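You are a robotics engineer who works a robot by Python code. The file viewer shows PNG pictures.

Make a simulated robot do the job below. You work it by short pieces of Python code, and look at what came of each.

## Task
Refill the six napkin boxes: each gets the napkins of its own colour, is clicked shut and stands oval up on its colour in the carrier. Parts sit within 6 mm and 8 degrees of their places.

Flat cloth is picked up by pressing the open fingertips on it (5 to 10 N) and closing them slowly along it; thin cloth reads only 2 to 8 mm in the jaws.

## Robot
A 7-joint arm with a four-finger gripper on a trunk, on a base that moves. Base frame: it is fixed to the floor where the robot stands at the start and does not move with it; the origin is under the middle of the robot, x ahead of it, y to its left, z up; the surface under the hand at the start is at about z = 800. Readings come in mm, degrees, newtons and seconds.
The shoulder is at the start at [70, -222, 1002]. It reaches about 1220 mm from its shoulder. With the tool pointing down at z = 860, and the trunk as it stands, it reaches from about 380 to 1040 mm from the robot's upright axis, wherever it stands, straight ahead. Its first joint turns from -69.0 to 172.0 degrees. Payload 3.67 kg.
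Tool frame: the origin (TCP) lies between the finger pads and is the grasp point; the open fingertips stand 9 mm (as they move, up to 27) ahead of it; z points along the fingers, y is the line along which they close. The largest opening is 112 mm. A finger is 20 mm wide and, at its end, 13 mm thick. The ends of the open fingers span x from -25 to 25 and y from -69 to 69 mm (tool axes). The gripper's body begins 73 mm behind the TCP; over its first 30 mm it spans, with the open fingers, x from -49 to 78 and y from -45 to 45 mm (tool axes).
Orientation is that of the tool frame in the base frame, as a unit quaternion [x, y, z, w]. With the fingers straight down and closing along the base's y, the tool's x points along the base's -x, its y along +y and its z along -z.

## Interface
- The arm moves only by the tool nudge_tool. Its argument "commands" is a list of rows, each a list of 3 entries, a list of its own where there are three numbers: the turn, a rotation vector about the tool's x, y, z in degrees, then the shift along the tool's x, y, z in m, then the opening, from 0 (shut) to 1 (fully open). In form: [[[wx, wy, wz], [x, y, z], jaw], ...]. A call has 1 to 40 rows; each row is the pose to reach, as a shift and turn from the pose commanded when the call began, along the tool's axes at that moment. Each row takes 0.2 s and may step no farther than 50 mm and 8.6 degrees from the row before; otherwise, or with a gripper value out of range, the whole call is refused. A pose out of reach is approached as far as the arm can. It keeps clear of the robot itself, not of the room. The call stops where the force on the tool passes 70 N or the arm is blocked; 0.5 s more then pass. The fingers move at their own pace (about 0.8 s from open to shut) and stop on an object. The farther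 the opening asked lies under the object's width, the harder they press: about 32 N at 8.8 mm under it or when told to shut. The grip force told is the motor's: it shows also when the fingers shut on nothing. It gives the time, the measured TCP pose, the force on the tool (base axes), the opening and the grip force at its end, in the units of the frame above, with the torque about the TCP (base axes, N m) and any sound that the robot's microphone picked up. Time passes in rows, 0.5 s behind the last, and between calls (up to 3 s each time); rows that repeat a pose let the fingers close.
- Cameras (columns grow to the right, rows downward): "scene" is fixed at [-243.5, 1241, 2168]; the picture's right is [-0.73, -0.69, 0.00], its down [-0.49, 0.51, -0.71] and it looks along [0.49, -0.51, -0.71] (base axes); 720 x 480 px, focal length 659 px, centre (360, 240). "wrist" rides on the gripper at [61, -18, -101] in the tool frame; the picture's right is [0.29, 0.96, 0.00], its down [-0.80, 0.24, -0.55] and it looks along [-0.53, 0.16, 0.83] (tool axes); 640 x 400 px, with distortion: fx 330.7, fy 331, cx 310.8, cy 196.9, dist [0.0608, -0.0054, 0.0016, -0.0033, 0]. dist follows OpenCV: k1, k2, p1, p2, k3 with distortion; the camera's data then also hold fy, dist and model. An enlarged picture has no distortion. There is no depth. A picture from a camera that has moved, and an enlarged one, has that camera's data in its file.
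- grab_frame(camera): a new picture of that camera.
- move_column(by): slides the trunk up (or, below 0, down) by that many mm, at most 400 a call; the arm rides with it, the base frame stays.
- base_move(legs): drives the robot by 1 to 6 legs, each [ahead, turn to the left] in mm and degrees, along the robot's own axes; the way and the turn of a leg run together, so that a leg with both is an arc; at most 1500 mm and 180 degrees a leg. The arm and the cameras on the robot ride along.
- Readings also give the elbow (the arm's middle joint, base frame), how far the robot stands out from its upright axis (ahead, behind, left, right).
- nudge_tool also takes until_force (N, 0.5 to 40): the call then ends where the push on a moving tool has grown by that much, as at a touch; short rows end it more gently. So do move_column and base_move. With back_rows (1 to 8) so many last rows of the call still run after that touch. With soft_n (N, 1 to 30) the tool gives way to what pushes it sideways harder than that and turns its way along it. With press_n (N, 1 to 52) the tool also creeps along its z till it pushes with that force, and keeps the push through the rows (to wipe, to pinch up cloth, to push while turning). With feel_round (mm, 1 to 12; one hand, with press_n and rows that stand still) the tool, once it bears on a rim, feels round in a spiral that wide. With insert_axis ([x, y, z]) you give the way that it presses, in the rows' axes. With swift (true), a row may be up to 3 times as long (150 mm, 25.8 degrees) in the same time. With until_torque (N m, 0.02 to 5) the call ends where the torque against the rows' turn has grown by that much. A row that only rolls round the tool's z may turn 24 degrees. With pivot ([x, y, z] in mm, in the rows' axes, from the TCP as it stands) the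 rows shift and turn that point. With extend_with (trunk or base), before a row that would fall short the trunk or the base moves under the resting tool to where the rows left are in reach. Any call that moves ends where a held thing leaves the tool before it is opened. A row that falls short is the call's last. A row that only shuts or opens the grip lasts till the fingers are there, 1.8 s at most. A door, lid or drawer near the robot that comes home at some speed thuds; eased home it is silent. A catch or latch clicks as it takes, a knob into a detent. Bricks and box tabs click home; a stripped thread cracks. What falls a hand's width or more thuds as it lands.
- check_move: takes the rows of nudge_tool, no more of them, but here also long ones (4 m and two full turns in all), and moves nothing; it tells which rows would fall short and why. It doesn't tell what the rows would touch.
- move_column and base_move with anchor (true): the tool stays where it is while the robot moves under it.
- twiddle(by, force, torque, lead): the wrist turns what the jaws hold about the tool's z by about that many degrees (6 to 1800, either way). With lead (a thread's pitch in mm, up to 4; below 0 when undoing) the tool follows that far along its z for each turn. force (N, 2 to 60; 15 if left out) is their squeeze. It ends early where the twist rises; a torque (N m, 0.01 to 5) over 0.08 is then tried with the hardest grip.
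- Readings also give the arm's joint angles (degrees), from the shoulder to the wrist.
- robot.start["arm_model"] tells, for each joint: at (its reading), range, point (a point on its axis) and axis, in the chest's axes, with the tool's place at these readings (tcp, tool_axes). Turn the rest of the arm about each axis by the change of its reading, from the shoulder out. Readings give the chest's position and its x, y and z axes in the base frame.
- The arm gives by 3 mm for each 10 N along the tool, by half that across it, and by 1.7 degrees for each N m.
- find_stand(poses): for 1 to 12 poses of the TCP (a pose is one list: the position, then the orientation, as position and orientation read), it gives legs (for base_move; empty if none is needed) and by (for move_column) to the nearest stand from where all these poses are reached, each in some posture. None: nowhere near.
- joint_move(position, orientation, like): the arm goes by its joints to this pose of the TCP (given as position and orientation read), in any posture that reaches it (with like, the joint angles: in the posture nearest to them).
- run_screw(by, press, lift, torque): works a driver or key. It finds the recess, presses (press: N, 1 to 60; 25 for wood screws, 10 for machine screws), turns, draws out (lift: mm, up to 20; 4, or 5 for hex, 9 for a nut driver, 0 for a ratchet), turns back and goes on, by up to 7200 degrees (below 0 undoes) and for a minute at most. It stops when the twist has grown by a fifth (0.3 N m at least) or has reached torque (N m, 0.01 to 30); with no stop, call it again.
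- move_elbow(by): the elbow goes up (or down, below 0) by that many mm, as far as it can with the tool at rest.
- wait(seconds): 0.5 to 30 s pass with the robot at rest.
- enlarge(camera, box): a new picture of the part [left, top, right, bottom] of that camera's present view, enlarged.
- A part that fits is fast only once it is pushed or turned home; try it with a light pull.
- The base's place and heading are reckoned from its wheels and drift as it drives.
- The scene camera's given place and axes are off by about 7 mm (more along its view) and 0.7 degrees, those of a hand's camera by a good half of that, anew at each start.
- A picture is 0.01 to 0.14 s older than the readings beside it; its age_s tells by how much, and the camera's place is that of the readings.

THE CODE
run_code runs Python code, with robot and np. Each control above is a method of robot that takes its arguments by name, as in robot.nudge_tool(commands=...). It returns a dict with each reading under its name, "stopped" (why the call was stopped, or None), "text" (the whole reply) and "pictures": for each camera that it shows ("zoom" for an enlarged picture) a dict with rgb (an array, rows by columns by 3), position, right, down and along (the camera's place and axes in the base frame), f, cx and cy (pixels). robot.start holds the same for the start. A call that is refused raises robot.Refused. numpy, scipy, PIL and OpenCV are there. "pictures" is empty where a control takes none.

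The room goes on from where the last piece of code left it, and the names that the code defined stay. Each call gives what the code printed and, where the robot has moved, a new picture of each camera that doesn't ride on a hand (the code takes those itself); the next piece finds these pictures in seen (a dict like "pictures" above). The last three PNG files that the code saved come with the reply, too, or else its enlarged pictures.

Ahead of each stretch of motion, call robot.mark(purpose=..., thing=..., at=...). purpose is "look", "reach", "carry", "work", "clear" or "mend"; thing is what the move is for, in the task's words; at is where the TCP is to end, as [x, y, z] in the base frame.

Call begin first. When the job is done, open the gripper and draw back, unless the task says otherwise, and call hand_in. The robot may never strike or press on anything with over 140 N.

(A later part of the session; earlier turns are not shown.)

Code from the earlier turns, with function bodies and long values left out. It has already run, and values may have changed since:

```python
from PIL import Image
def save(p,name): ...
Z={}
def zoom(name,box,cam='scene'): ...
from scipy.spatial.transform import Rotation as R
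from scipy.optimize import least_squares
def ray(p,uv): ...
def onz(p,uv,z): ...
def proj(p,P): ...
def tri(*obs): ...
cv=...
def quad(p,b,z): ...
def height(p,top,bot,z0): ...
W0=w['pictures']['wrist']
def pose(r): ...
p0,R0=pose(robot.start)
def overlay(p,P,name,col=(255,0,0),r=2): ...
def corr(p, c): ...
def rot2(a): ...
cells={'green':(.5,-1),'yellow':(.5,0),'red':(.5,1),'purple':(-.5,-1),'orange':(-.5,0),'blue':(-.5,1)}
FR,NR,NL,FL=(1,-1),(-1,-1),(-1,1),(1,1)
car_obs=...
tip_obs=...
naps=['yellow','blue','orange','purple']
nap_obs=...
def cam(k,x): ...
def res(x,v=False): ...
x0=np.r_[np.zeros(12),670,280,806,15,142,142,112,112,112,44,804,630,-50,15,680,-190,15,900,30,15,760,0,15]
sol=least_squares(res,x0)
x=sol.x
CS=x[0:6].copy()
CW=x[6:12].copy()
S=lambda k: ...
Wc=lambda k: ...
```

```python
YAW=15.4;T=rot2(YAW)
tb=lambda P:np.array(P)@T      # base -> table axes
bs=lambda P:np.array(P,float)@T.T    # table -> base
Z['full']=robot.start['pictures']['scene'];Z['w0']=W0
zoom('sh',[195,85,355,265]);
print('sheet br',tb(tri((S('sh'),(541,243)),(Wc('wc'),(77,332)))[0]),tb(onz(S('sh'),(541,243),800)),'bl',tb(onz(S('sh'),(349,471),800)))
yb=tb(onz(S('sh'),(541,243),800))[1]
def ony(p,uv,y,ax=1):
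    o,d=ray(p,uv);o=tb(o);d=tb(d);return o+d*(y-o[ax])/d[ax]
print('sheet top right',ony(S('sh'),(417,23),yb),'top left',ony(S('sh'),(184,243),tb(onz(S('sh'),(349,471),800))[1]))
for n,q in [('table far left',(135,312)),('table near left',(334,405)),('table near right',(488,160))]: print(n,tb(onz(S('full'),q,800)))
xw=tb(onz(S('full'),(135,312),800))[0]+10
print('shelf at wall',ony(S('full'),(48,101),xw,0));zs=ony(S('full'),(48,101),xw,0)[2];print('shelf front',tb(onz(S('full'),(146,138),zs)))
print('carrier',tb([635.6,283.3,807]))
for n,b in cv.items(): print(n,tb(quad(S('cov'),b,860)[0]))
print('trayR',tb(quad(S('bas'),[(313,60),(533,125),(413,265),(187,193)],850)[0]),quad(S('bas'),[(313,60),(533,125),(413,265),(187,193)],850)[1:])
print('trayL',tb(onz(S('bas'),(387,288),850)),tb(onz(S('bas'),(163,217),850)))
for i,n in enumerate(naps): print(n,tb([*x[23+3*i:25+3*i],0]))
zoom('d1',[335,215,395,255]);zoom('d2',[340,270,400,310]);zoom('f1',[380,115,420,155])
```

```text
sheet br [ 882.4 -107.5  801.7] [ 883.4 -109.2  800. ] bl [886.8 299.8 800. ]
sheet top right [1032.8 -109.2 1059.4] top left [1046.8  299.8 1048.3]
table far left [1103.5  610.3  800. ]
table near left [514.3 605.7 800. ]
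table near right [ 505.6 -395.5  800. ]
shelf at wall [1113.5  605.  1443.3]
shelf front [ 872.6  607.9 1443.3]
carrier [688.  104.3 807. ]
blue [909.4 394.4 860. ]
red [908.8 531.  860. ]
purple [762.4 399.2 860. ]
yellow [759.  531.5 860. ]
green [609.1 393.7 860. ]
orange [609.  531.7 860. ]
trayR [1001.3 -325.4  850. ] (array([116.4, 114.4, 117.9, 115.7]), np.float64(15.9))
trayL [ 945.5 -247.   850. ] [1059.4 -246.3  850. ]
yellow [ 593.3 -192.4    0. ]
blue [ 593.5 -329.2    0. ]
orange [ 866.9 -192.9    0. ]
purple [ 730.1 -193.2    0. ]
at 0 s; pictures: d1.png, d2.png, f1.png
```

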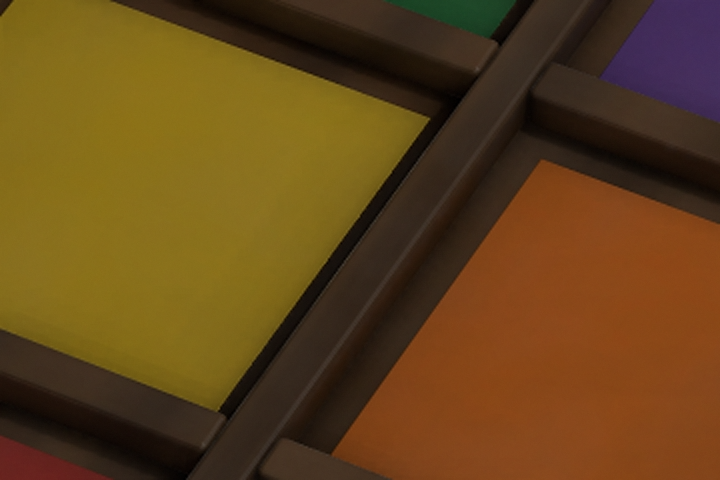

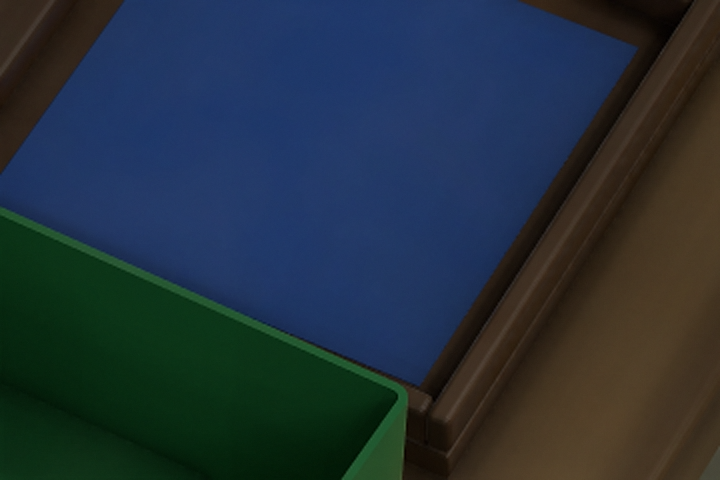

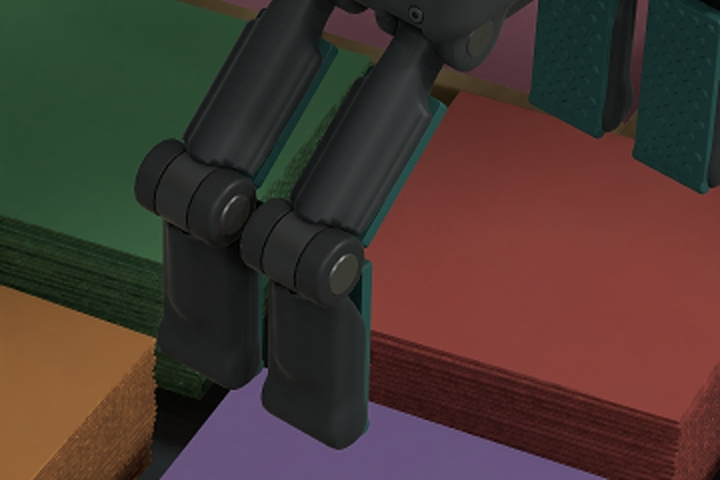

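```python
from scipy.spatial.transform import Slerp
RT=R.from_euler('z',YAW,degrees=True)
DOWN=R.from_matrix(np.diag([-1.,1,-1]))
def down(yaw=0): return R.from_euler('z',yaw,degrees=True)*DOWN     # in table axes
class St: pass
st=St(); st.p=p0.copy(); st.R=R0; st.w=112.; st.last=robot.start; st.off=np.zeros(3); st.Rb=RT
# table frame <-> reported frame
def t2b(p,r=None): 
    P=st.Rb.apply(np.array(p,float))+st.off
    return P if r is None else (P,st.Rb*r)
def b2t(p,r=None):
    P=st.Rb.inv().apply(np.array(p,float)-st.off)
    return P if r is None else (P,st.Rb.inv()*r)
def cur(): return b2t(st.p,st.R)
def meas(r=None): return b2t(*pose(r or st.last))
def WP(p,r=None,w=None,v=42,b=35,om=7.5): return dict(p=np.array(p,float),r=r,w=w,v=v,b=b,om=om)
def plan(wps,acc=14,start=None):
    p,r=cur() if start is None else start[:2]
    K=[dict(p=p,r=r,w=st.w if start is None else start[2],v=42,b=0,om=7.5)]
    for q in wps:
        q=dict(q)
        if q['r'] is None:q['r']=K[-1]['r']
        if q['w'] is None:q['w']=K[-1]['w']
        K.append(q)
    n=len(K)-1
    L=[max(np.linalg.norm(K[i+1]['p']-K[i]['p']),np.degrees((K[i].get('r').inv()*K[i+1]['r']).magnitude())*3,1e-3) for i in range(n)]
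    def at(i,t):
        a,b=K[i],K[i+1]
        return a['p']+(b['p']-a['p'])*t, a['r']*R.from_rotvec((a['r'].inv()*b['r']).as_rotvec()*t), a['w']+(b['w']-a['w'])*t
    def mix(A,B,t): return A[0]+(B[0]-A[0])*t, A[1]*R.from_rotvec((A[1].inv()*B[1]).as_rotvec()*t), A[2]+(B[2]-A[2])*t
    fin=[0]*(n+1);fout=[0]*(n+1)
    for i in range(1,n):
        fin[i]=min(K[i]['b']/L[i-1],.5 if i>1 else .8);fout[i]=min(K[i]['b']/L[i],.5 if i<n-1 else .8)
    D=[];V=[];O=[]
    for i in range(n):
        t0,t1=fout[i],1-fin[i+1]
        for t in np.linspace(t0,t1,max(2,int((t1-t0)*L[i]/2)),endpoint=(i==n-1)):
            D.append(at(i,t));V.append(K[i+1]['v']);O.append(K[i+1]['om'])
        if i<n-1 and fin[i+1]>0:
            A,B,C=at(i,t1),at(i,1),at(i+1,fout[i+1])
            for t in np.linspace(0,1,24,endpoint=False):
                D.append(mix(mix(A,B,t),mix(B,C,t),t));V.append(K[i+1]['v']*(1-t)+K[i+2]['v']*t);O.append(min(K[i+1]['om'],K[i+2]['om']))
    ds=np.array([max(np.linalg.norm(D[j+1][0]-D[j][0]),np.degrees((D[j][1].inv()*D[j+1][1]).magnitude())*V[j]/O[j],1e-6) for j in range(len(D)-1)])
    v=np.array(V,float);v[0]=v[-1]=min(2,v[-1])
    for j in range(len(ds)):v[j+1]=min(v[j+1],np.sqrt(v[j]**2+2*acc*ds[j]))
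    for j in range(len(ds))[::-1]:v[j]=min(v[j],np.sqrt(v[j+1]**2+2*acc*ds[j]))
    tt=np.r_[0,np.cumsum(2*ds/(v[1:]+v[:-1]))];N=max(1,int(np.ceil(tt[-1])))
    out=[]
    for k in range(1,N+1):
        u=np.interp(k*tt[-1]/N,tt,np.arange(len(tt)));j=min(int(u),len(D)-2);out.append(mix(D[j],D[j+1],u-j))
    return out
def rows_of(seq):
    rows=[]
    for p,r,w in seq:
        P,Q=t2b(p,r)
        rows.append([np.degrees((st.R.inv()*Q).as_rotvec()).tolist(),(st.R.inv().apply(P-st.p)/1000).tolist(),float(np.clip(w/112,0,1))])
    return rows
LOG=[]
def show(r):
    p,q=meas(r);e=(q*DOWN.inv()).as_euler('xyz',degrees=True)
    ex=[l for l in r['text'].split('\n') if not any(l.startswith(k) for k in('t:','position','orientation','force:','wrist_torque','gripper_width','grip_force','joint angles','elbow','trunk','robot x','stands','chest'))]
    print('t',r['t'],'p',p,'rpy',e,'F',st.Rb.inv().apply(r['force']),'M',np.round(st.Rb.inv().apply(r['wrist_torque']),2).tolist(),'w',r['gripper_width'],'g',r['grip_force'],'q',np.round(r['joint angles']).astype(int).tolist(),'STOP' if r['stopped'] else '',r['stopped'] or '',ex or '')
def send(seq,quiet=False,**kw):
    for i in range(0,len(seq),40):
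        s=seq[i:i+40]
        r=robot.nudge_tool(commands=rows_of(s),**kw);st.last=r;LOG.append(r)
        st.w=s[-1][2]
        if r['stopped'] or kw.get('press_n') or kw.get('soft_n'):
            st.p,st.R=pose(r);break
        st.p,st.R=t2b(s[-1][0],s[-1][1])
    if not quiet:show(r)
    return r
def go(*wps,hold=0,acc=14,**kw):
    s=plan(wps,acc);return send(s+[s[-1]]*hold,**kw)
def jaw(w,n=1,**kw):
    p,r=cur();return send([(p,r,w)]*n,**kw)
def mark(purpose,thing,at): robot.mark(purpose=purpose,thing=thing,at=[float(v) for v in t2b(at)])
def check(*wps):
    s=plan(wps);s=s[::-max(1,int(np.ceil(len(s)/40)))][::-1];print(robot.check_move(commands=rows_of(s))['text'])
def snap(name,cam='wrist'):
    r=robot.grab_frame(camera=cam);p=r['pictures'][cam];p['tcp']=pose(st.last);p['w']=st.last['gripper_width'];Z[name]=p;save(p,name+'.png');return p
def zoom(name,box,cam='scene'):
    p=robot.enlarge(camera=cam,box=[int(b) for b in box])['pictures']['zoom'];p['tcp']=pose(st.last);p['w']=st.last['gripper_width'];Z[name]=p;save(p,name+'.png');return p
check(WP([945,-325,960],down(0),74),WP([1001,-325,880]),WP([1001,-325,835]))
mark('reach','base of a napkin box',[945,-325,960])
go(WP([945,-325,960],down(0),74))
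snap('wA');
```

```text
would fall short: row 15, 16, 17 (row 15: joint 7 at its end (1 is at the shoulder); short by 7.0 mm and 0.0 degrees; another posture of the arm reaches the last pose; with extend_with the robot looks for a place from which the rows are in reach)
t 3.7 p [ 945.4 -326.5  960.5] rpy [ 0.   0.1 -0.1] F [-0.3  0.6 -0.2] M [-0.0, -0.01, -0.02] w 74.0 g 0.0 q [106, 10, 76, 43, 108, 94, -164]   ["joints allow a turn about the tool's z of: [350.0, 0.0]"]
at 4 s; pictures: scene, wA.png
```

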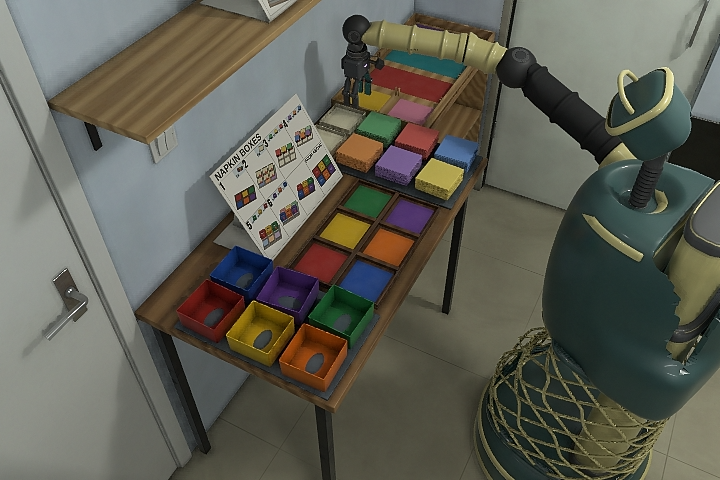

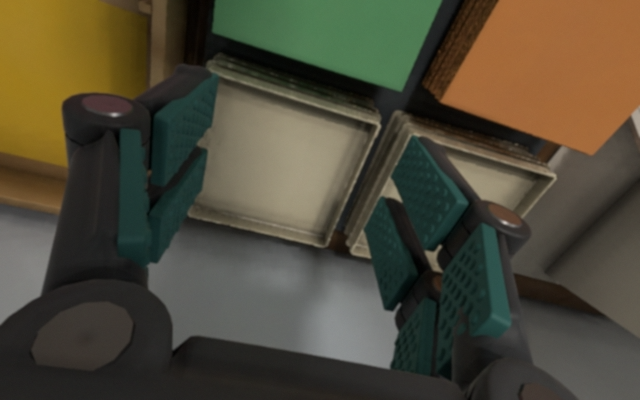

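```python
zoom('wA1',[160,30,420,270],'wrist');zoom('wA2',[330,40,620,270],'wrist');zoom('gA',[315,70,405,150]);
```

```text
at 4 s; pictures: wA1.png, wA2.png, gA.png
```

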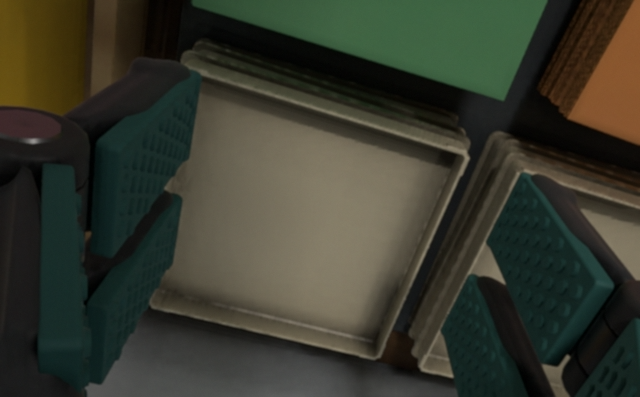

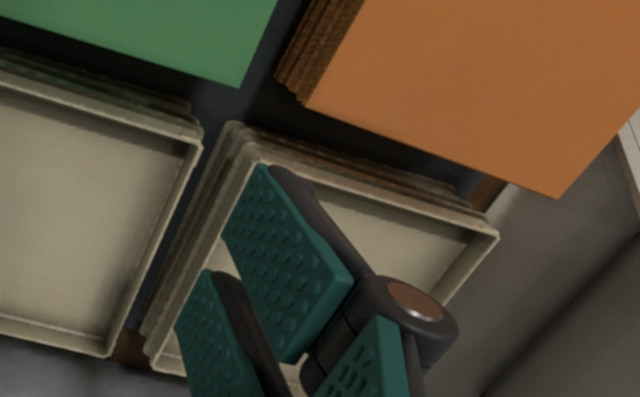

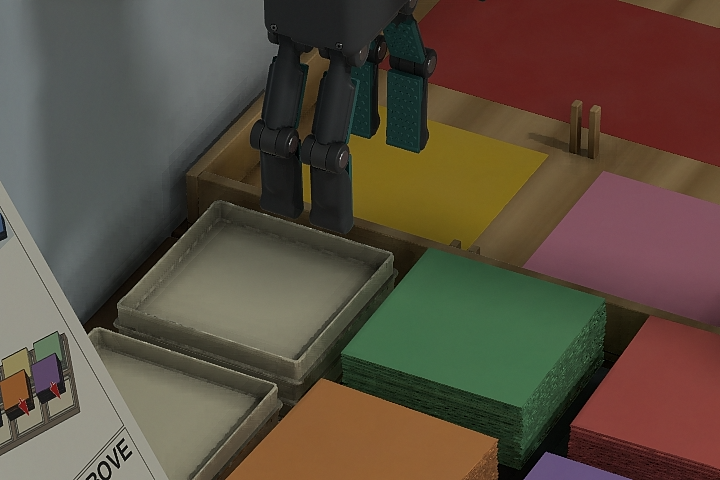

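```python
for k in ('g','w1','w2'): Z[k]['tcp']=(p0,R0)
PAR={};PRI={};OBS=[]
def par(n,v,s=None):
    if n not in PAR: PAR[n]=float(v)
    if s is not None: PRI[n]=(float(v),s)
for i in range(6):
    par('cs%d'%i,0,.9 if i<3 else 8);par('cw%d'%i,0,.45 if i<3 else 4);PAR['cs%d'%i]=CS[i];PAR['cw%d'%i]=CW[i]
def isw(k): return np.linalg.norm(np.array(Z[k]['position'])-Z['full']['position'])>300
def C(k,P=None):
    P=P or PAR;return corr(Z[k],np.array([P[('cw%d' if isw(k) else 'cs%d')%i] for i in range(6)]))
def sq(name,c,size,z): # corner c of a square thing (table axes at the start)
    return lambda P: bs(np.array([P[name+'x'],P[name+'y'],sum(P[q] for q in z)])+rot2(P[name+'a'])@[c[0]*P[size]/2,c[1]*P[size]/2,0])
def thing(name,x_,y_,a=0): par(name+'x',x_,30);par(name+'y',y_,30);par(name+'a',a,10)
def patch(n,c): return lambda P: bs(np.array([P['Kx'],P['Ky'],P['Kz']])+rot2(P['Ka'])@[cells[n][0]*P['Kp']+c[0]*P['Ks']/2,cells[n][1]*P['Kp']+c[1]*P['Ks']/2,0])
def tip(k,x_,y_,zn): return lambda P: Z[k]['tcp'][0]+Z[k]['tcp'][1].apply([x_,y_,P[zn]])
thing('K',688,104);par('Kz',807);par('Kp',140);par('Ks',110);par('Ns',108);par('Nh',42);par('Mz',810);par('Ts',115);par('T3',850);par('z112',9,.3);par('z74',21)
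for n,xy in dict(yellow=(593,-192),blue=(593,-329),orange=(867,-193),purple=(730,-193),green=(867,-329),red=(730,-329)).items(): thing('N'+n,*xy)
thing('TR',1001,-325);thing('TL',1002,-190)
for k,n,c,uv in car_obs: OBS.append((k,patch(n,c),uv,1.2,n))
for k,t,uv in tip_obs: OBS.append((k,tip(k,t[0],t[1],'z112'),uv,3 if k=='g' else 5,'tip'))
def nob(k,n,c,top,uv,s=2): OBS.append((k,sq('N'+n,c,'Ns',['Mz','Nh'] if top else ['Mz']),uv,s,'N'+n))
for o in nap_obs: nob(*o)
for o in [('wA2','orange',FR,1,(305,107)),('wA2','orange',FL,1,(558,198)),('wA2','orange',FR,0,(275,80)),('wA2','green',FL,1,(239,86)),('wA1','green',FL,1,(503,100)),('wA1','green',FR,1,(192,6)),('gA','green',FR,1,(430,248)),('gA','green',NR,1,(607,297)),('gA','green',NL,1,(523,409)),('gA','green',FL,1,(342,352))]: nob(*o)
for k,n,c,uv in [('wA1','TR',NR,(182,61)),('wA1','TR',NL,(470,151)),('wA1','TR',FL,(378,360)),('wA1','TR',FR,(148,306)),('wA2','TL',NL,(501,235)),('wA2','TL',FR,(151,369)),('gA','TR',FR,(217,198)),('gA','TR',NR,(396,252)),('gA','TR',NL,(295,365)),('gA','TR',FL,(115,304)),('gA','TL',FR,(96,326)),('gA','TL',NR,(280,385)),('wb','TL',NR,(264,126)),('wb','TL',NL,(524,133)),('wb','TL',FL,(542,293))]:
    OBS.append((k,sq(n,c,'Ts',['T3']),uv,3,n))
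for k,x_,y_,uv in [('gA',25,-37,(418,152)),('gA',5,-37,(387,145)),('gA',-5,-37,(370,138)),('wA1',25,-37,(200,71)),('wA1',5,-37,(190,155)),('wA1',-5,-37,(182,195)),('wA1',25,37,(522,172)),('wA1',5,37,(486,243)),('wA1',-5,37,(470,274)),('wA1',-25,37,(441,330))]:
    OBS.append((k,tip(k,x_,y_,'z74'),uv,3 if k=='gA' else 5,'tip'))
def solve(v=3):
    names=list(PAR)
    def f(xx):
        P=dict(zip(names,xx));cams={k:C(k,P) for k in set(o[0] for o in OBS)}
        r=[(proj(cams[k],fn(P))[0]-uv)/s for k,fn,uv,s,_ in OBS]
        return np.r_[np.concatenate(r),[(P[n]-m)/s for n,(m,s) in PRI.items()]]
    s=least_squares(f,[PAR[n] for n in names],loss='soft_l1',f_scale=1.5);PAR.update(zip(names,s.x))
    sd=np.sqrt(np.diag(np.linalg.pinv(s.jac.T@s.jac)))
    print('cost',round(s.cost,1),len(OBS));print(' '.join('%s=%.2f(%.1f)'%(n,PAR[n],d) for n,d in zip(names,sd)))
    for i,o in enumerate(OBS):
        e=s.fun[2*i:2*i+2]*o[3]
        if np.linalg.norm(e)>v*o[3]/1.5:print(i,o[0],o[4],o[2],e)
solve()
```

```text
cost 34.0 99
cs0=-1.36(0.1) cw0=-0.02(0.2) cs1=-0.09(0.1) cw1=0.24(0.1) cs2=0.26(0.1) cw2=-0.53(0.1) cs3=0.80(3.7) cw3=2.21(0.5) cs4=2.87(3.4) cw4=-1.55(0.5) cs5=-0.71(4.8) cw5=4.33(0.7) Kx=688.79(0.9) Ky=103.80(1.0) Ka=0.04(0.1) Kz=806.23(1.4) Kp=140.07(0.4) Ks=110.55(0.5) Ns=108.58(0.4) Nh=41.41(0.7) Mz=820.57(1.2) Ts=116.02(0.7) T3=846.40(1.3) z112=8.98(0.3) z74=23.25(1.0) Nyellowx=593.77(0.7) Nyellowy=-192.64(1.1) Nyellowa=-2.93(0.4) Nbluex=594.20(1.0) Nbluey=-329.79(1.6) Nbluea=3.13(0.5) Norangex=868.05(0.6) Norangey=-193.00(0.7) Norangea=-1.78(0.3) Npurplex=730.96(0.7) Npurpley=-193.48(0.9) Npurplea=-0.38(0.4) Ngreenx=868.06(0.6) Ngreeny=-329.85(0.7) Ngreena=1.25(0.3) Nredx=730.00(30.0) Nredy=-329.00(30.0) Nreda=-0.00(10.0) TRx=1005.29(0.8) TRy=-330.07(0.7) TRa=-0.21(0.4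) TLx=1005.36(1.0) TLy=-192.58(1.0) TLa=-0.16(0.5)
6 wc purple (78, 119) [ 0.3 -2.7]
13 car green (453, 86) [-0.3  3. ]
66 wA2 Norange (275, 80) [-1.8 -5.1]
at 4 s; pictures: none, as the robot has not moved
```

```python
print('purple FR top',*[tb(a) if i==0 else a for i,a in enumerate(tri((C('w2'),(574,119)),(C('cov'),(360,78))))])
print('purple FR bottom', tb(onz(C('w2'),(527,80),805)),tb(onz(C('w2'),(527,80),820)))
print('mat corner nap',tb(onz(C('t1'),(410,390),805)),'cover mat',tb(onz(C('t2'),(259,224),805)),tb(onz(C('cov'),(512,474),805)),tb(onz(C('cov'),(669,226),805)))
def gam(k,name,g=.55):
    a=np.asarray(Z[k]['rgb']).astype(float)/255;Image.fromarray((np.clip(a**g,0,1)*255).astype(np.uint8)).save(name)
zoom('u1',[335,145,425,205]);gam('u1','u1.png');zoom('u2',[330,0,520,130],'wrist');gam('u2','u2.png');zoom('u3',[215,330,345,405]);gam('u3','u3.png')
```

```text
purple FR top [824.4 352.2 866.2] [0.4, 0.4]
purple FR bottom [828.4 356.9 805. ] [818.8 342.7 820. ]
mat corner nap [ 522.7 -123.8  805. ] cover mat [981.  604.3 805. ] [532.9 599.6 805. ] [532.4 329.1 805. ]
at 4 s; pictures: u1.png, u2.png, u3.png
```

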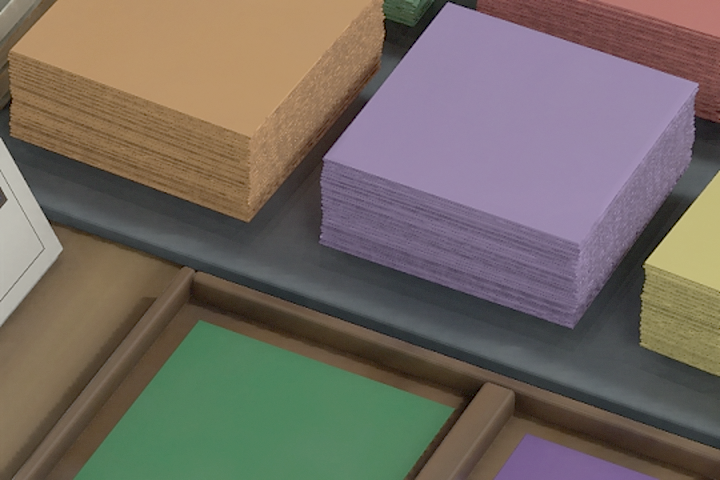

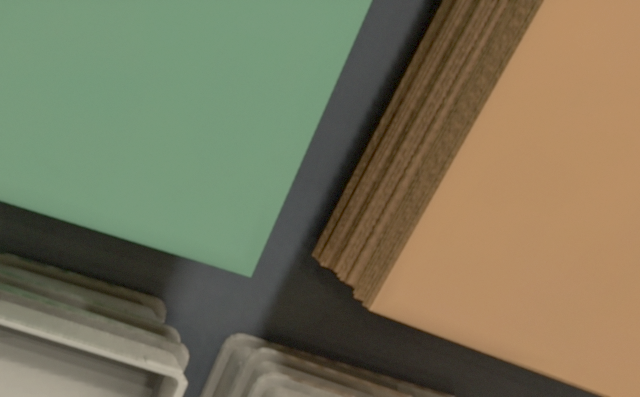

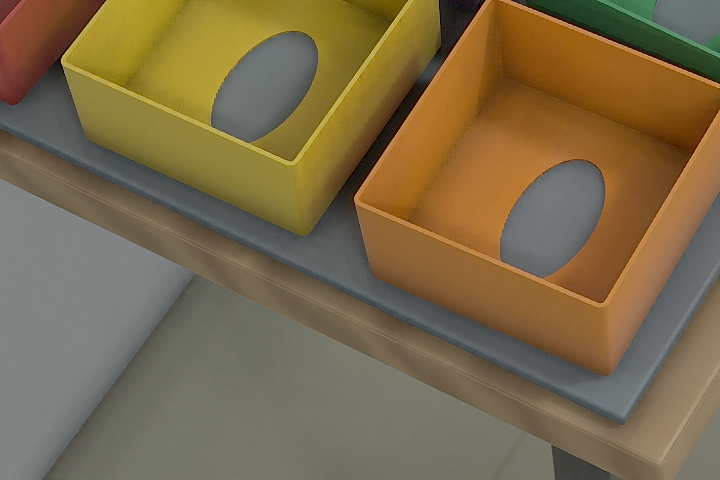

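```python
def ztip(w): return -23+np.sqrt(50**2-(w/2-17.8)**2)
mark('reach','base of a napkin box',[1005.3,-330.1,858])
go(WP([1005.3,-330.1,915],down(-90),78),WP([1005.3,-330.1,890],v=25))
snap('wB');zoom('gB',[310,65,400,150]);
```

```text
t 6.8 p [ 997.3 -329.9  916.5] rpy [  0.    0.  -82.3] F [-1.2 -0.3 -0.8] M [-0.01, -0.02, 0.04] w 76.9 g 0.0 q [100, -5, 71, 9, 111, 96, -99]   ['out of reach, approached as far as the arm can: row 13 (row 13: the arm is stretched; short by 5.0 mm and 3.0 degrees)', "joints allow a turn about the tool's z of: [270.0, -70.0]"]
at 7 s; pictures: scene, wB.png, gB.png
```

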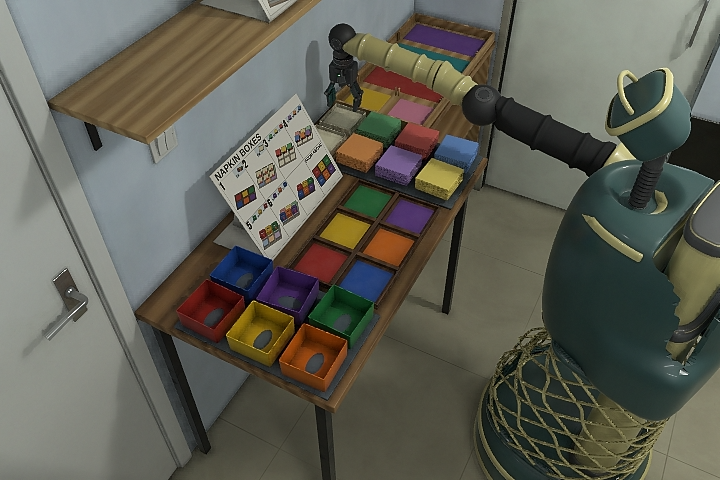

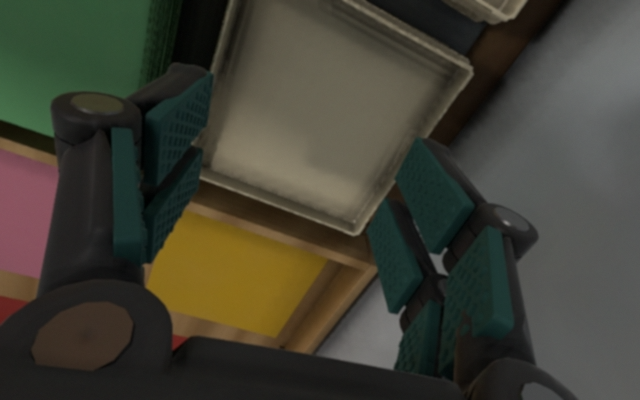

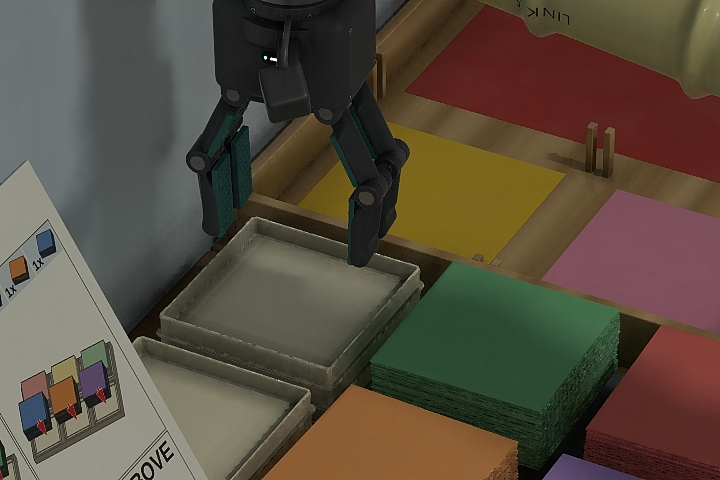

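```python
st.p,st.R=pose(st.last)
zoom('wB1',[150,0,520,250],'wrist')
AM=robot.start['arm_model']
def fk(q):
    Rm=R.identity();t=np.zeros(3);pts=[]
    for i in range(7):
        a=np.array(AM['axis'][i]);pt=np.array(AM['point'][i])
        pts.append(Rm.apply(pt)+t)
        Ri=R.from_rotvec(a*np.radians(q[i]-AM['at'][i]))
        t=Rm.apply(pt-Ri.apply(pt))+t;Rm=Rm*Ri
    return Rm.apply(AM['tcp'])+t,Rm*R.from_matrix(np.array(AM['tool_axes']).T),pts
r=st.last;print(fk(r['joint angles'])[0]+r['chest position'],r['position'],r['chest position'])
print(r['text'])
print([tb(onz(C('wB'),q,846.4)) for q in [(474,69),(358,236)]])
```

```text
[1047.3  -52.7  919.8] [1049.1, -53.2, 916.5] [-1.1, -0.0, 1001.8]
t: 6.8
position: [1049.1, -53.2, 916.5]
orientation: [0.551, 0.834, 0.0, 0.0]
force: [-1.1, -0.6, -0.8]
wrist_torque: [0.0, -0.02, 0.04]
gripper_width: 76.9
grip_force: 0.0
joint angles: [99.6, -5.4, 70.8, 9.4, 111.4, 96.2, -98.7]
elbow: [580.6, -139.4, 1076.1]
out of reach, approached as far as the arm can: row 13 (row 13: the arm is stretched; short by 5.0 mm and 3.0 degrees)
joints allow a turn about the tool's z of: [270.0, -70.0]
trunk travel left (down, up): [-450.0, 390.0]
robot x, y, heading: [1.6, 0.9, -0.0]
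stands out: [1113.0, 280.0, 300.0, 300.0]
chest position: [-1.1, -0.0, 1001.8]
chest axes: [[1.0, -0.0001, -0.0003], [0.0001, 1.0, 0.0001], [0.0003, -0.0001, 1.0]]
[array([1060.2, -272.8,  846.4]), array([1061.9, -388.6,  846.4])]
at 7 s; pictures: wB1.png
```

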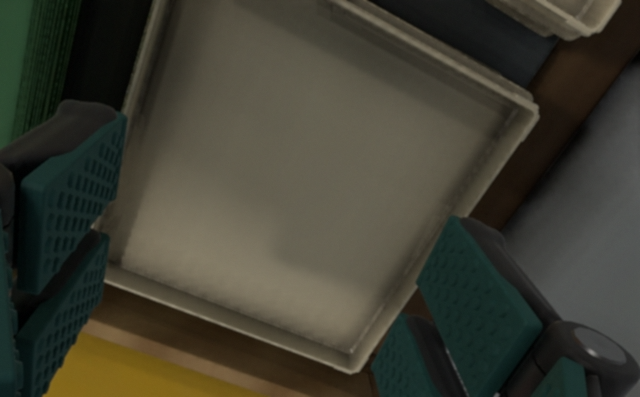

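```python
mark('reach','base of a napkin box',meas()[0])
r=robot.base_move(legs=[[0,30]],anchor=True);st.last=r;st.p,st.R=pose(r);st.w=78;show(r);print(r['text'])
zoom('wC1',[150,0,520,250],'wrist');zoom('gC',[310,65,400,150]);
```

```text
t 11.7 p [ 999.3 -324.1  917.2] rpy [ -0.2   0.1 -81.9] F [ 0.2 -0.4 -0.2] M [0.0, 0.01, 0.02] w 76.9 g 0.1 q [113, 51, 64, 62, 106, 90, -75]   
t: 11.7
position: [1049.5, -47.1, 917.2]
orientation: [0.548, 0.836, -0.001, -0.002]
force: [0.3, -0.3, -0.2]
wrist_torque: [0.0, 0.01, 0.02]
gripper_width: 76.9
grip_force: 0.1
joint angles: [113.2, 50.7, 64.1, 62.1, 106.4, 90.4, -75.0]
elbow: [652.7, -317.4, 1128.6]
trunk travel left (down, up): [-451.0, 389.0]
robot x, y, heading: [-1.2, 2.9, 30.4]
stands out: [945.0, 280.0, 300.0, 694.0]
chest position: [0.3, -0.8, 1002.1]
chest axes: [[0.863, 0.5052, -0.0005], [-0.5052, 0.863, 0.0008], [0.0008, -0.0004, 1.0]]
at 12 s; pictures: scene, wC1.png, gC.png
```

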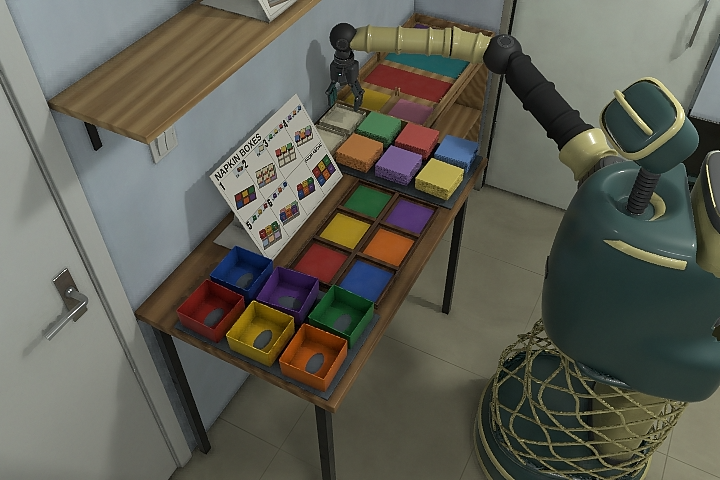

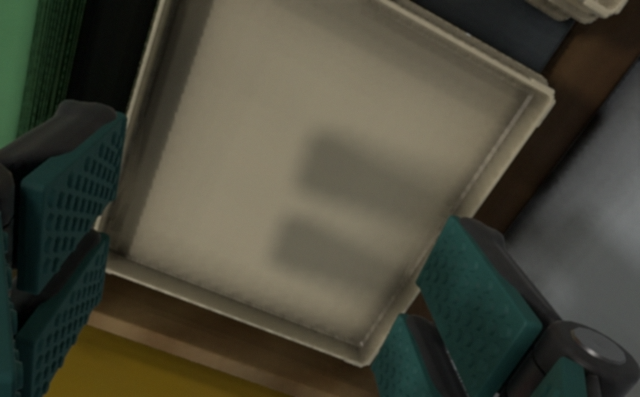

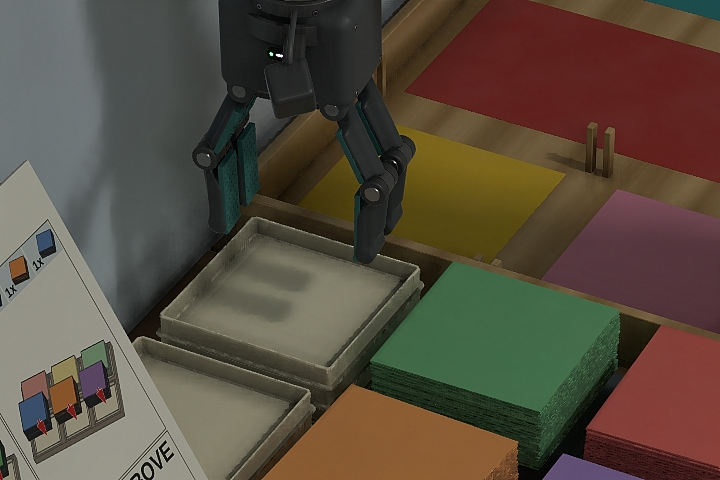

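```python
EP={};st.ep=1
for k in Z: EP[k]=0
EP['wC1']=EP['gC']=1
def newepoch(e,s=5,sa=.7,init=None):
    for n,sg in(('x',s),('y',s),('z',1),('a',sa)): par('E%d%s'%(e,n),0 if init is None else PAR['E%d%s'%(init,n)],sg)
newepoch(1)
def ept(e,P):
    if e==0: return np.eye(3),np.zeros(3)
    return rot2(P['E%da'%e]),np.array([P['E%dx'%e],P['E%dy'%e],P['E%dz'%e]])
def C(k,P=None):
    P=P or PAR
    if not isw(k): return corr(Z[k],np.array([P['cs%d'%i] for i in range(6)]))
    q=corr(Z[k],np.array([P['cw%d'%i] for i in range(6)]));M,t=ept(EP.get(k,st.ep),P)
    q['position']=M@q['position']+t
    for a in('right','down','along'):q[a]=M@q[a]
    return q
def tcpof(k,P=None):
    M,t=ept(EP.get(k,st.ep),P or PAR);return M@Z[k]['tcp'][0]+t,R.from_matrix(M)*Z[k]['tcp'][1]
def tip(k,x_,y_,zn):
    def f(P):
        p,q=tcpof(k,P);return p+q.apply([x_,y_,P[zn] if isinstance(zn,str) else zn])
    return f
def setframe():
    M,t=ept(st.ep,PAR);Ri=R.from_matrix(M).inv();st.Rb=Ri*RT;st.off=-Ri.apply(t)
_z,_s=zoom,snap
def zoom(name,box,cam='scene'): EP[name]=st.ep;return _z(name,box,cam)
def snap(name,cam='wrist'): EP[name]=st.ep;return _s(name,cam)
for k,c,uv in [('wB1',FL,(539,107)),('wB1',FR,(355,376)),('wC1',FL,(555,96)),('wC1',FR,(367,369))]: OBS.append((k,sq('TR',c,'Ts',['T3']),uv,3,'TR'))
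print([tb(onz(C('wB1'),q,846.4)) for q in [(539,107),(355,376),(105,280),(152,10)]]);print([tb(onz(C('wC1'),q,846.4)) for q in [(555,96),(367,369),(105,270),(158,5)]])
for k,x_,y_,uv in [('gB',25,38.5,(219,239)),('gB',25,-38.5,(348,263)),('gC',25,38.5,(225,234)),('gC',25,-38.5,(353,259))]: OBS.append((k,tip(k,x_,y_,ztip(77)),uv,3,'tip'))
solve();setframe();print(cur()[0])
```

```text
[array([1059.5, -272.5,  846.4]), array([1061.6, -389.9,  846.4]), array([ 955.4, -388.6,  846.4]), array([ 944.9, -297.6,  846.4])]
[array([1063.9, -262.4,  846.4]), array([1066.7, -378.4,  846.4]), array([ 957.3, -378.9,  846.4]), array([ 948.7, -290.6,  846.4])]
cost 40.7 107
cs0=-1.36(0.1) cw0=0.05(0.1) cs1=-0.04(0.1) cw1=0.24(0.1) cs2=0.22(0.1) cw2=-0.53(0.1) cs3=-0.63(3.6) cw3=2.43(0.5) cs4=2.77(3.3) cw4=-1.52(0.5) cs5=-0.22(4.7) cw5=4.00(0.7) Kx=688.16(0.9) Ky=103.97(1.0) Ka=0.05(0.1) Kz=806.47(1.3) Kp=140.02(0.4) Ks=110.46(0.5) Ns=108.62(0.4) Nh=41.34(0.7) Mz=820.65(1.0) Ts=115.65(0.7) T3=846.54(1.1) z112=9.01(0.3) z74=23.57(1.0) Nyellowx=593.32(0.7) Nyellowy=-192.62(1.1) Nyellowa=-2.90(0.3) Nbluex=593.79(1.0) Nbluey=-329.89(1.6) Nbluea=3.14(0.5) Norangex=867.52(0.6) Norangey=-192.84(0.7) Norangea=-1.76(0.3) Npurplex=730.47(0.7) Npurpley=-193.35(0.9) Npurplea=-0.36(0.4) Ngreenx=867.59(0.5) Ngreeny=-329.74(0.7) Ngreena=1.25(0.3) Nredx=730.00(30.0) Nredy=-329.00(30.0) Nreda=-0.00(10.0) TRx=1004.10(0.7) TRy=-330.09(0.6) TRa=0.07(0.4) TLx=1004.58(0.9) TLy=-192.35(1.0) TLa=-0.16(0.5) E1x=-0.02(1.1) E1y=-0.37(4.6) E1z=0.10(0.9) E1a=-0.53(0.2)
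6 wc purple (78, 119) [ 0.4 -2.7]
13 car green (453, 86) [-0.3  3. ]
66 wA2 Norange (275, 80) [-1.7 -5.1]
99 wB1 TR (539, 107) [5.6 3.5]
[ 996.1 -333.7  917.3]
at 12 s; pictures: none, as the robot has not moved
```

```python
mark('reach','base of a napkin box',[1004,-330,857])
go(WP([1004,-330,893],down(-90),78,b=12),WP([1004,-330,866],v=20))
r=go(WP([1004,-330,853],v=2.5),until_force=3)
snap('wD');zoom('gD',[310,75,390,145]);
```

```text
t 13.6 p [1003.8 -329.6  866.4] rpy [  0.3   0.2 -90. ] F [ 0.  -0.3  0.7] M [-0.01, 0.02, -0.03] w 76.9 g 0.0 q [110, 50, 63, 62, 106, 86, -67]   ["joints allow a turn about the tool's z of: [240.0, -100.0]"]
t 15.2 p [1005.6 -330.1  859.1] rpy [  0.3   0.2 -90. ] F [0.  0.5 0.9] M [-0.03, 0.02, 0.0] w 76.9 g 0.0 q [110, 51, 63, 62, 106, 86, -67] STOP stopped in row 5: the force on the tool changed by as much as was asked; the commanded pose now lies on the row's line, as far along as the tool got ["joints allow a turn about the tool's z of: [240.0, -100.0]", "stopped in row 5: the force on the tool changed by as much as was asked; the commanded pose now lies on the row's line, as far along as the tool got"]
at 15 s; pictures: scene, wD.png, gD.png
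```

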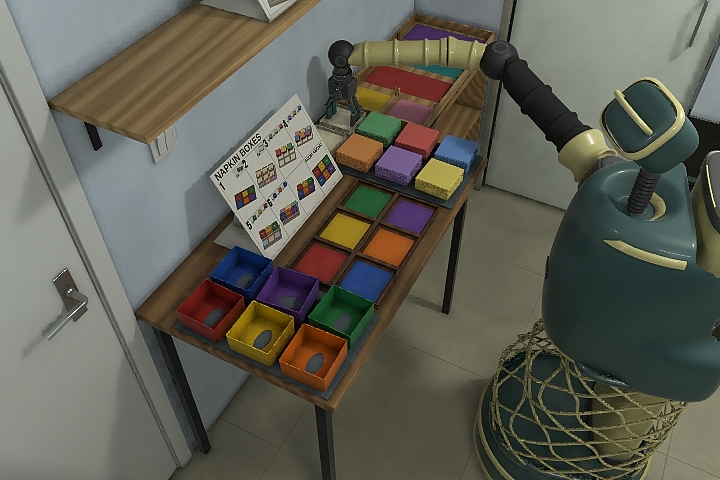

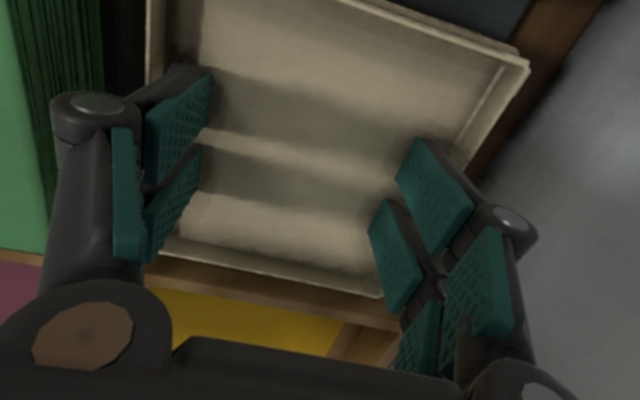

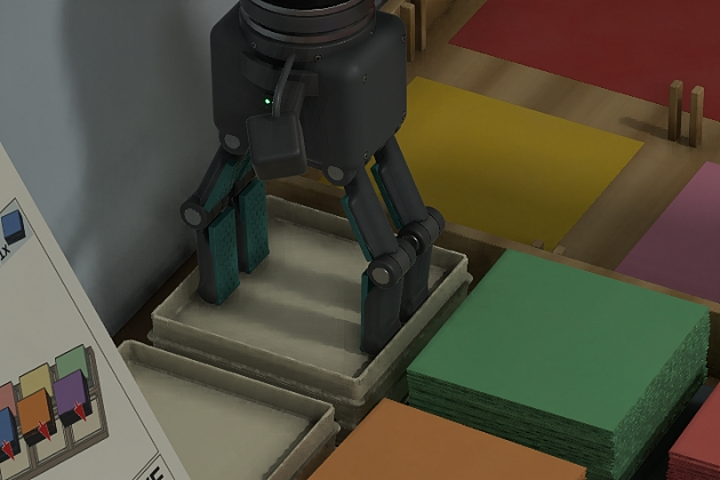

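```python
def send(seq,quiet=False,**kw):
    for i in range(0,len(seq),40):
        s=seq[i:i+40];c0=cur()
        r=robot.nudge_tool(commands=rows_of(s),**kw);st.last=r;LOG.append(r)
        st.w=s[-1][2]
        if kw.get('soft_n') or kw.get('feel_round') or 'out of reach' in r['text']:
            st.p,st.R=pose(r);print('commanded pose reset');break
        if kw.get('press_n'):
            m=meas(r)[0];ax=s[-1][1].apply(kw.get('insert_axis',[0,0,1]));st.p,st.R=t2b(s[-1][0]+ax*((m-s[-1][0])@ax),s[-1][1]);break
        if r['stopped']:
            m=meas(r)[0];pts=[c0]+[q[:2] for q in s];best=None
            for a,b in zip(pts,pts[1:]):
                d=b[0]-a[0];t=np.clip((m-a[0])@d/max(d@d,1e-9),0,1);e=np.linalg.norm(a[0]+t*d-m)
                if best is None or e<best[0]:best=(e,a[0]+t*d,a[1]*R.from_rotvec((a[1].inv()*b[1]).as_rotvec()*t))
            st.p,st.R=t2b(best[1],best[2]);break
        st.p,st.R=t2b(s[-1][0],s[-1][1])
    if not quiet:show(r)
    return r
def show(r):
    p,q=meas(r);e=(q*DOWN.inv()).as_euler('xyz',degrees=True)
    ex=[l for l in r['text'].split('\n') if not any(l.startswith(k) for k in('t:','position','orientation','force:','wrist_torque','gripper_width','grip_force','joint angles','elbow','trunk','robot x','stands','chest','joints allow'))]
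    print('t',r['t'],'p',p,'rpy',e,'F',st.Rb.inv().apply(r['force']),'M',np.round(st.Rb.inv().apply(r['wrist_torque']),2).tolist(),'w',r['gripper_width'],'g',r['grip_force'],'q',np.round(r['joint angles']).astype(int).tolist(),[l[:110] for l in ex] or '')
st.p,st.R=t2b([1004,-330,859],down(-90))
jaw(94)
zoom('gE',[310,75,390,145]);
```

```text
t 15.8 p [1005.7 -329.9  859. ] rpy [  0.1   0.2 -90. ] F [-0.1  1.   0.5] M [0.02, -0.02, 0.01] w 93.4 g 0.0 q [110, 51, 63, 62, 106, 86, -67] ['mean force: [-0.07, 0.14, -0.11]']
at 16 s; pictures: scene, gE.png
```

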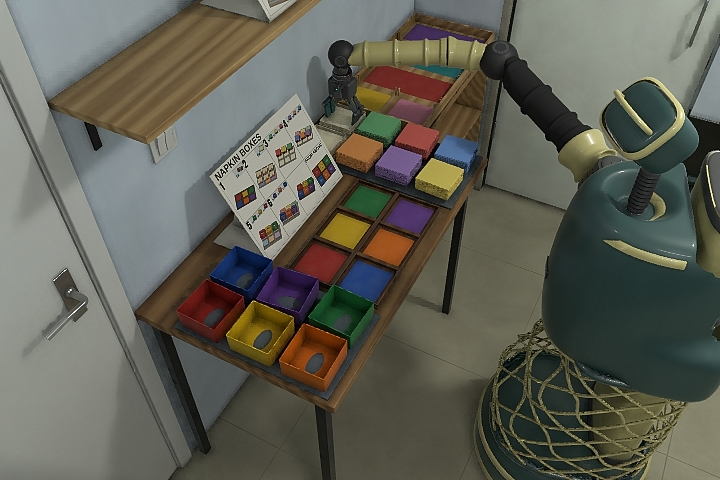

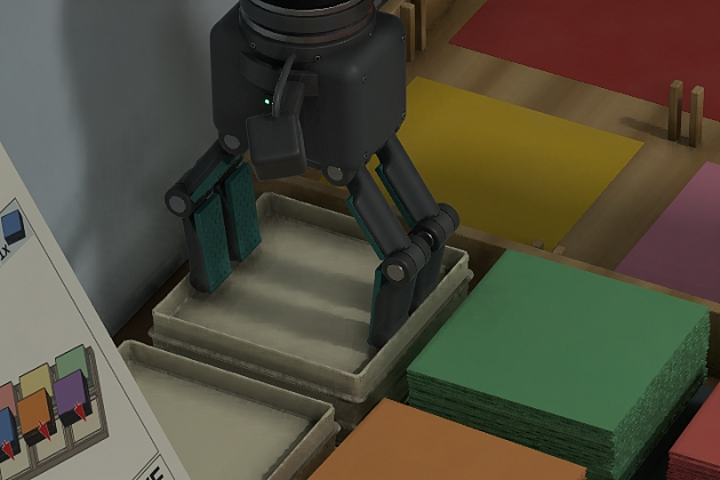

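```python
go(WP([1004,-330,855.5],w=101,v=5),hold=1)
zoom('gE',[310,75,390,145]);snap('wE');
```

```text
t 16.4 p [1003.7 -327.1  855.4] rpy [  0.2   0.3 -90. ] F [-0.3  0.4 -0.4] M [0.03, -0.02, -0.01] w 99.8 g 0.0 q [110, 51, 63, 62, 106, 85, -67]
at 16 s; pictures: scene, gE.png, wE.png
```

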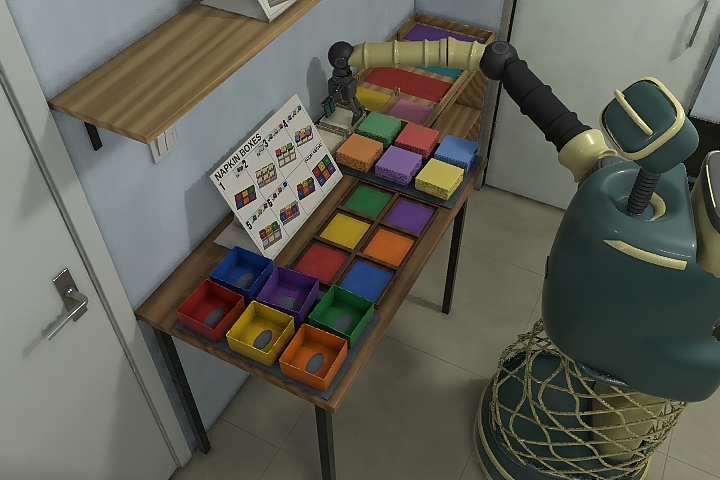

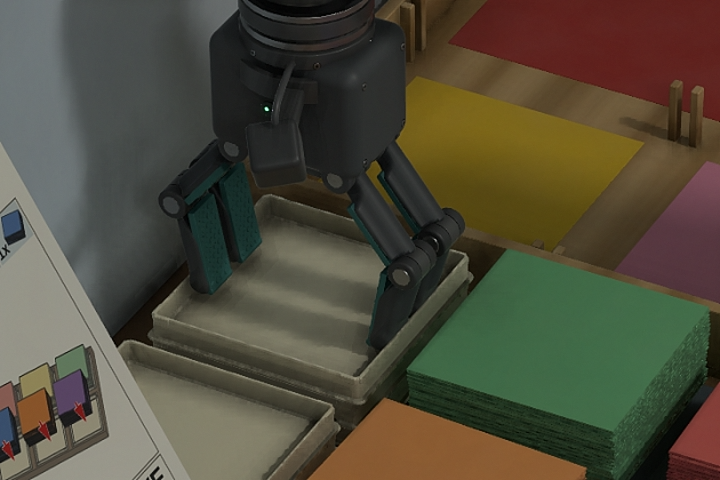

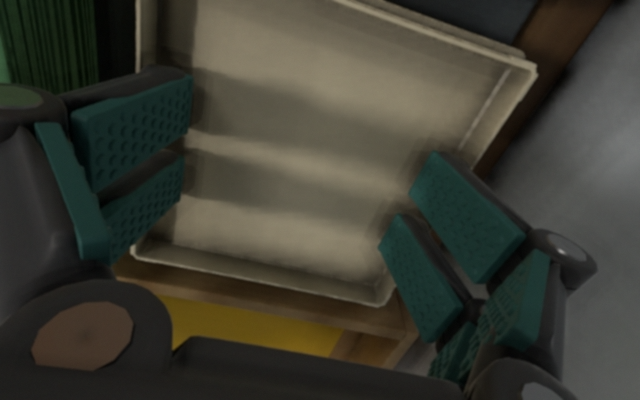

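```python
def toolpt(k,uv,ax,val,tcp=None):
    p,q=tcp or tcpof(k);o,d=ray(C(k),uv);o=q.inv().apply(o-p);d=q.inv().apply(d);return o+d*(val-o[ax])/d[ax]
a=np.asarray(Z['gD']['rgb'])[120:380,160:480];Image.fromarray((255*(a/255.)**.6).astype(np.uint8)).resize((960,780),Image.BICUBIC).save('a.png')
for n,uv in [('knuckleL c',(194,216)),('knuckleL out',(180,211)),('tipL in',(220,304)),('tipL out',(197,292)),('pad top L',(218,217)),('pivot L',(233,141)),('knuckleR c',(381,272)),('knuckleR out',(394,277)),('tipR in',(361,349)),('pivotR',(335,173))]: print(n,toolpt('gD',uv,0,25))
```

```text
knuckleL c [ 25.   48.8 -26.8]
knuckleL out [ 25.   56.6 -27.1]
tipL in [25.  35.9 20.7]
tipL out [25.  48.8 17.9]
pad top L [ 25.   35.2 -30.6]
pivot L [ 25.   25.4 -77. ]
knuckleR c [ 25.  -54.2 -28.5]
knuckleR out [ 25.  -61.2 -28. ]
tipR in [ 25.  -42.9  20.5]
pivotR [ 25.  -29.8 -76.7]
at 16 s; pictures: a.png
```

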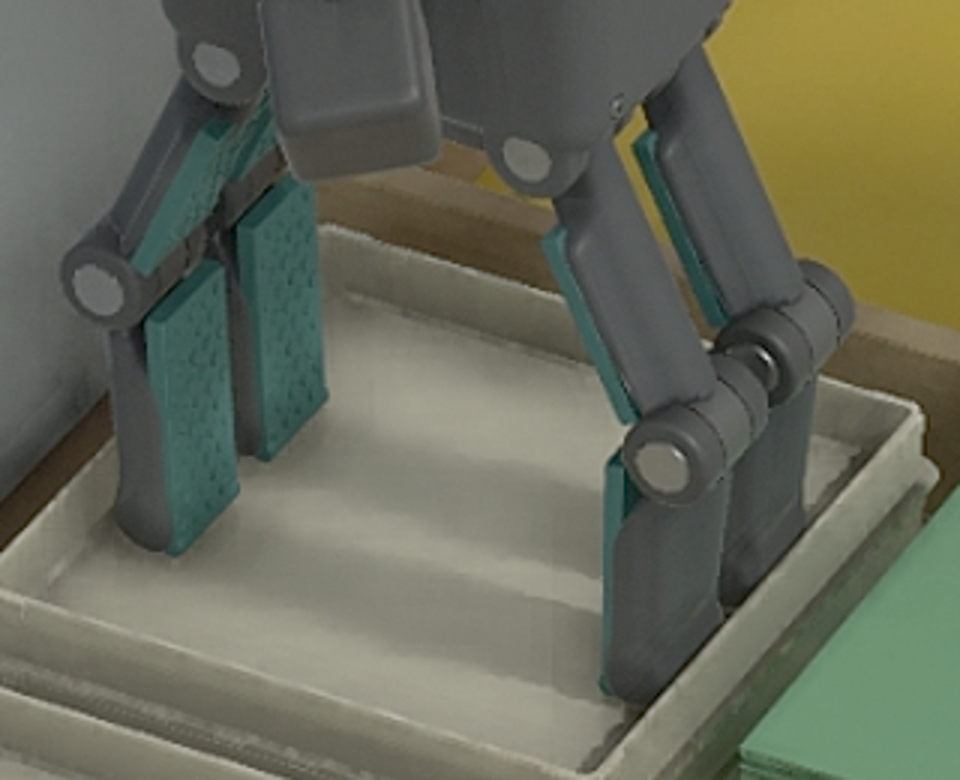

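```python
def ztip(w): return -27.6+np.sqrt(55**2-(w/2-15)**2)
for r in LOG:
    A=np.array(r['chest axes']);print(np.array(r['position']),np.round(A@(np.array(r['position'])-r['chest position']),1),r['chest position'],r['robot x, y, heading'],np.round(np.degrees(np.arctan2(A[0,1],A[0,0])),2),r['orientation'],r['joint angles'],fk(r['joint angles'])[0])
for k in('wD','wE'):print(Z[k]['position'],Z[k]['tcp'][1].inv().apply(Z[k]['position']-Z[k]['tcp'][0]),np.round(Z[k]['tcp'][1].inv().apply(np.array([Z[k][a] for a in('right','down','along')])),4).tolist())
```

```text
[998.2 -63.7 960.5] [997.1 -63.  -41.3] [1.1, -0.7, 1002.0] [1.6, 0.9, -0.0] 0.0 [-0.133, 0.991, 0.0, -0.001] [105.9, 10.3, 76.2, 42.7, 108.5, 94.4, -164.2] [996.5 -61.6 -40.2]
[1049.1  -53.2  916.5] [1050.2  -53.1  -85. ] [-1.1, -0.0, 1001.8] [1.6, 0.9, -0.0] -0.01 [0.551, 0.834, 0.0, 0.0] [99.6, -5.4, 70.8, 9.4, 111.4, 96.2, -98.7] [1048.4  -52.7  -82. ]
[1055.7  -41.1  866.3] [ 890.8 -567.7 -134.9] [0.3, -0.9, 1002.1] [-1.2, 2.9, 30.4] 30.32 [0.602, 0.798, 0.003, 0.0] [110.1, 50.5, 63.1, 62.2, 106.4, 86.1, -67.4] [ 890.3 -568.  -135. ]
[1057.6  -41.   859. ] [ 892.5 -568.6 -142.2] [0.2, -0.9, 1002.0] [-1.2, 2.9, 30.4] 30.32 [0.602, 0.798, 0.003, 0.0] [109.8, 50.6, 63.0, 62.5, 106.4, 85.6, -67.3] [ 890.1 -567.  -141. ]
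[1057.6  -40.8  858.9] [ 892.6 -568.4 -142.2] [0.3, -0.9, 1002.0] [-1.2, 2.8, 30.4] 30.32 [0.602, 0.798, 0.002, -0.001] [109.7, 50.6, 63.0, 62.4, 106.4, 85.6, -67.3] [ 890.  -567.8 -142.2]
[1055.   -38.7  855.3] [ 891.4 -565.3 -145.9] [0.3, -0.9, 1002.1] [-1.2, 2.8, 30.4] 30.32 [0.602, 0.798, 0.003, -0.001] [109.5, 50.6, 63.0, 62.5, 106.5, 85.4, -67.3] [ 890.  -566.5 -145.3]
[1021.6   11.7  962.2] [  60.9  -19.6 -103.1] [[0.2892, 0.9572, 0.0035], [-0.7972, 0.243, -0.5526], [-0.5298, 0.157, 0.8335]]
[1019.7   13.2  959.1] [  60.1  -19.3 -103.6] [[0.2898, 0.9571, 0.0023], [-0.7969, 0.2428, -0.5532], [-0.53, 0.1586, 0.833]]
at 16 s; pictures: none, as the robot has not moved
```

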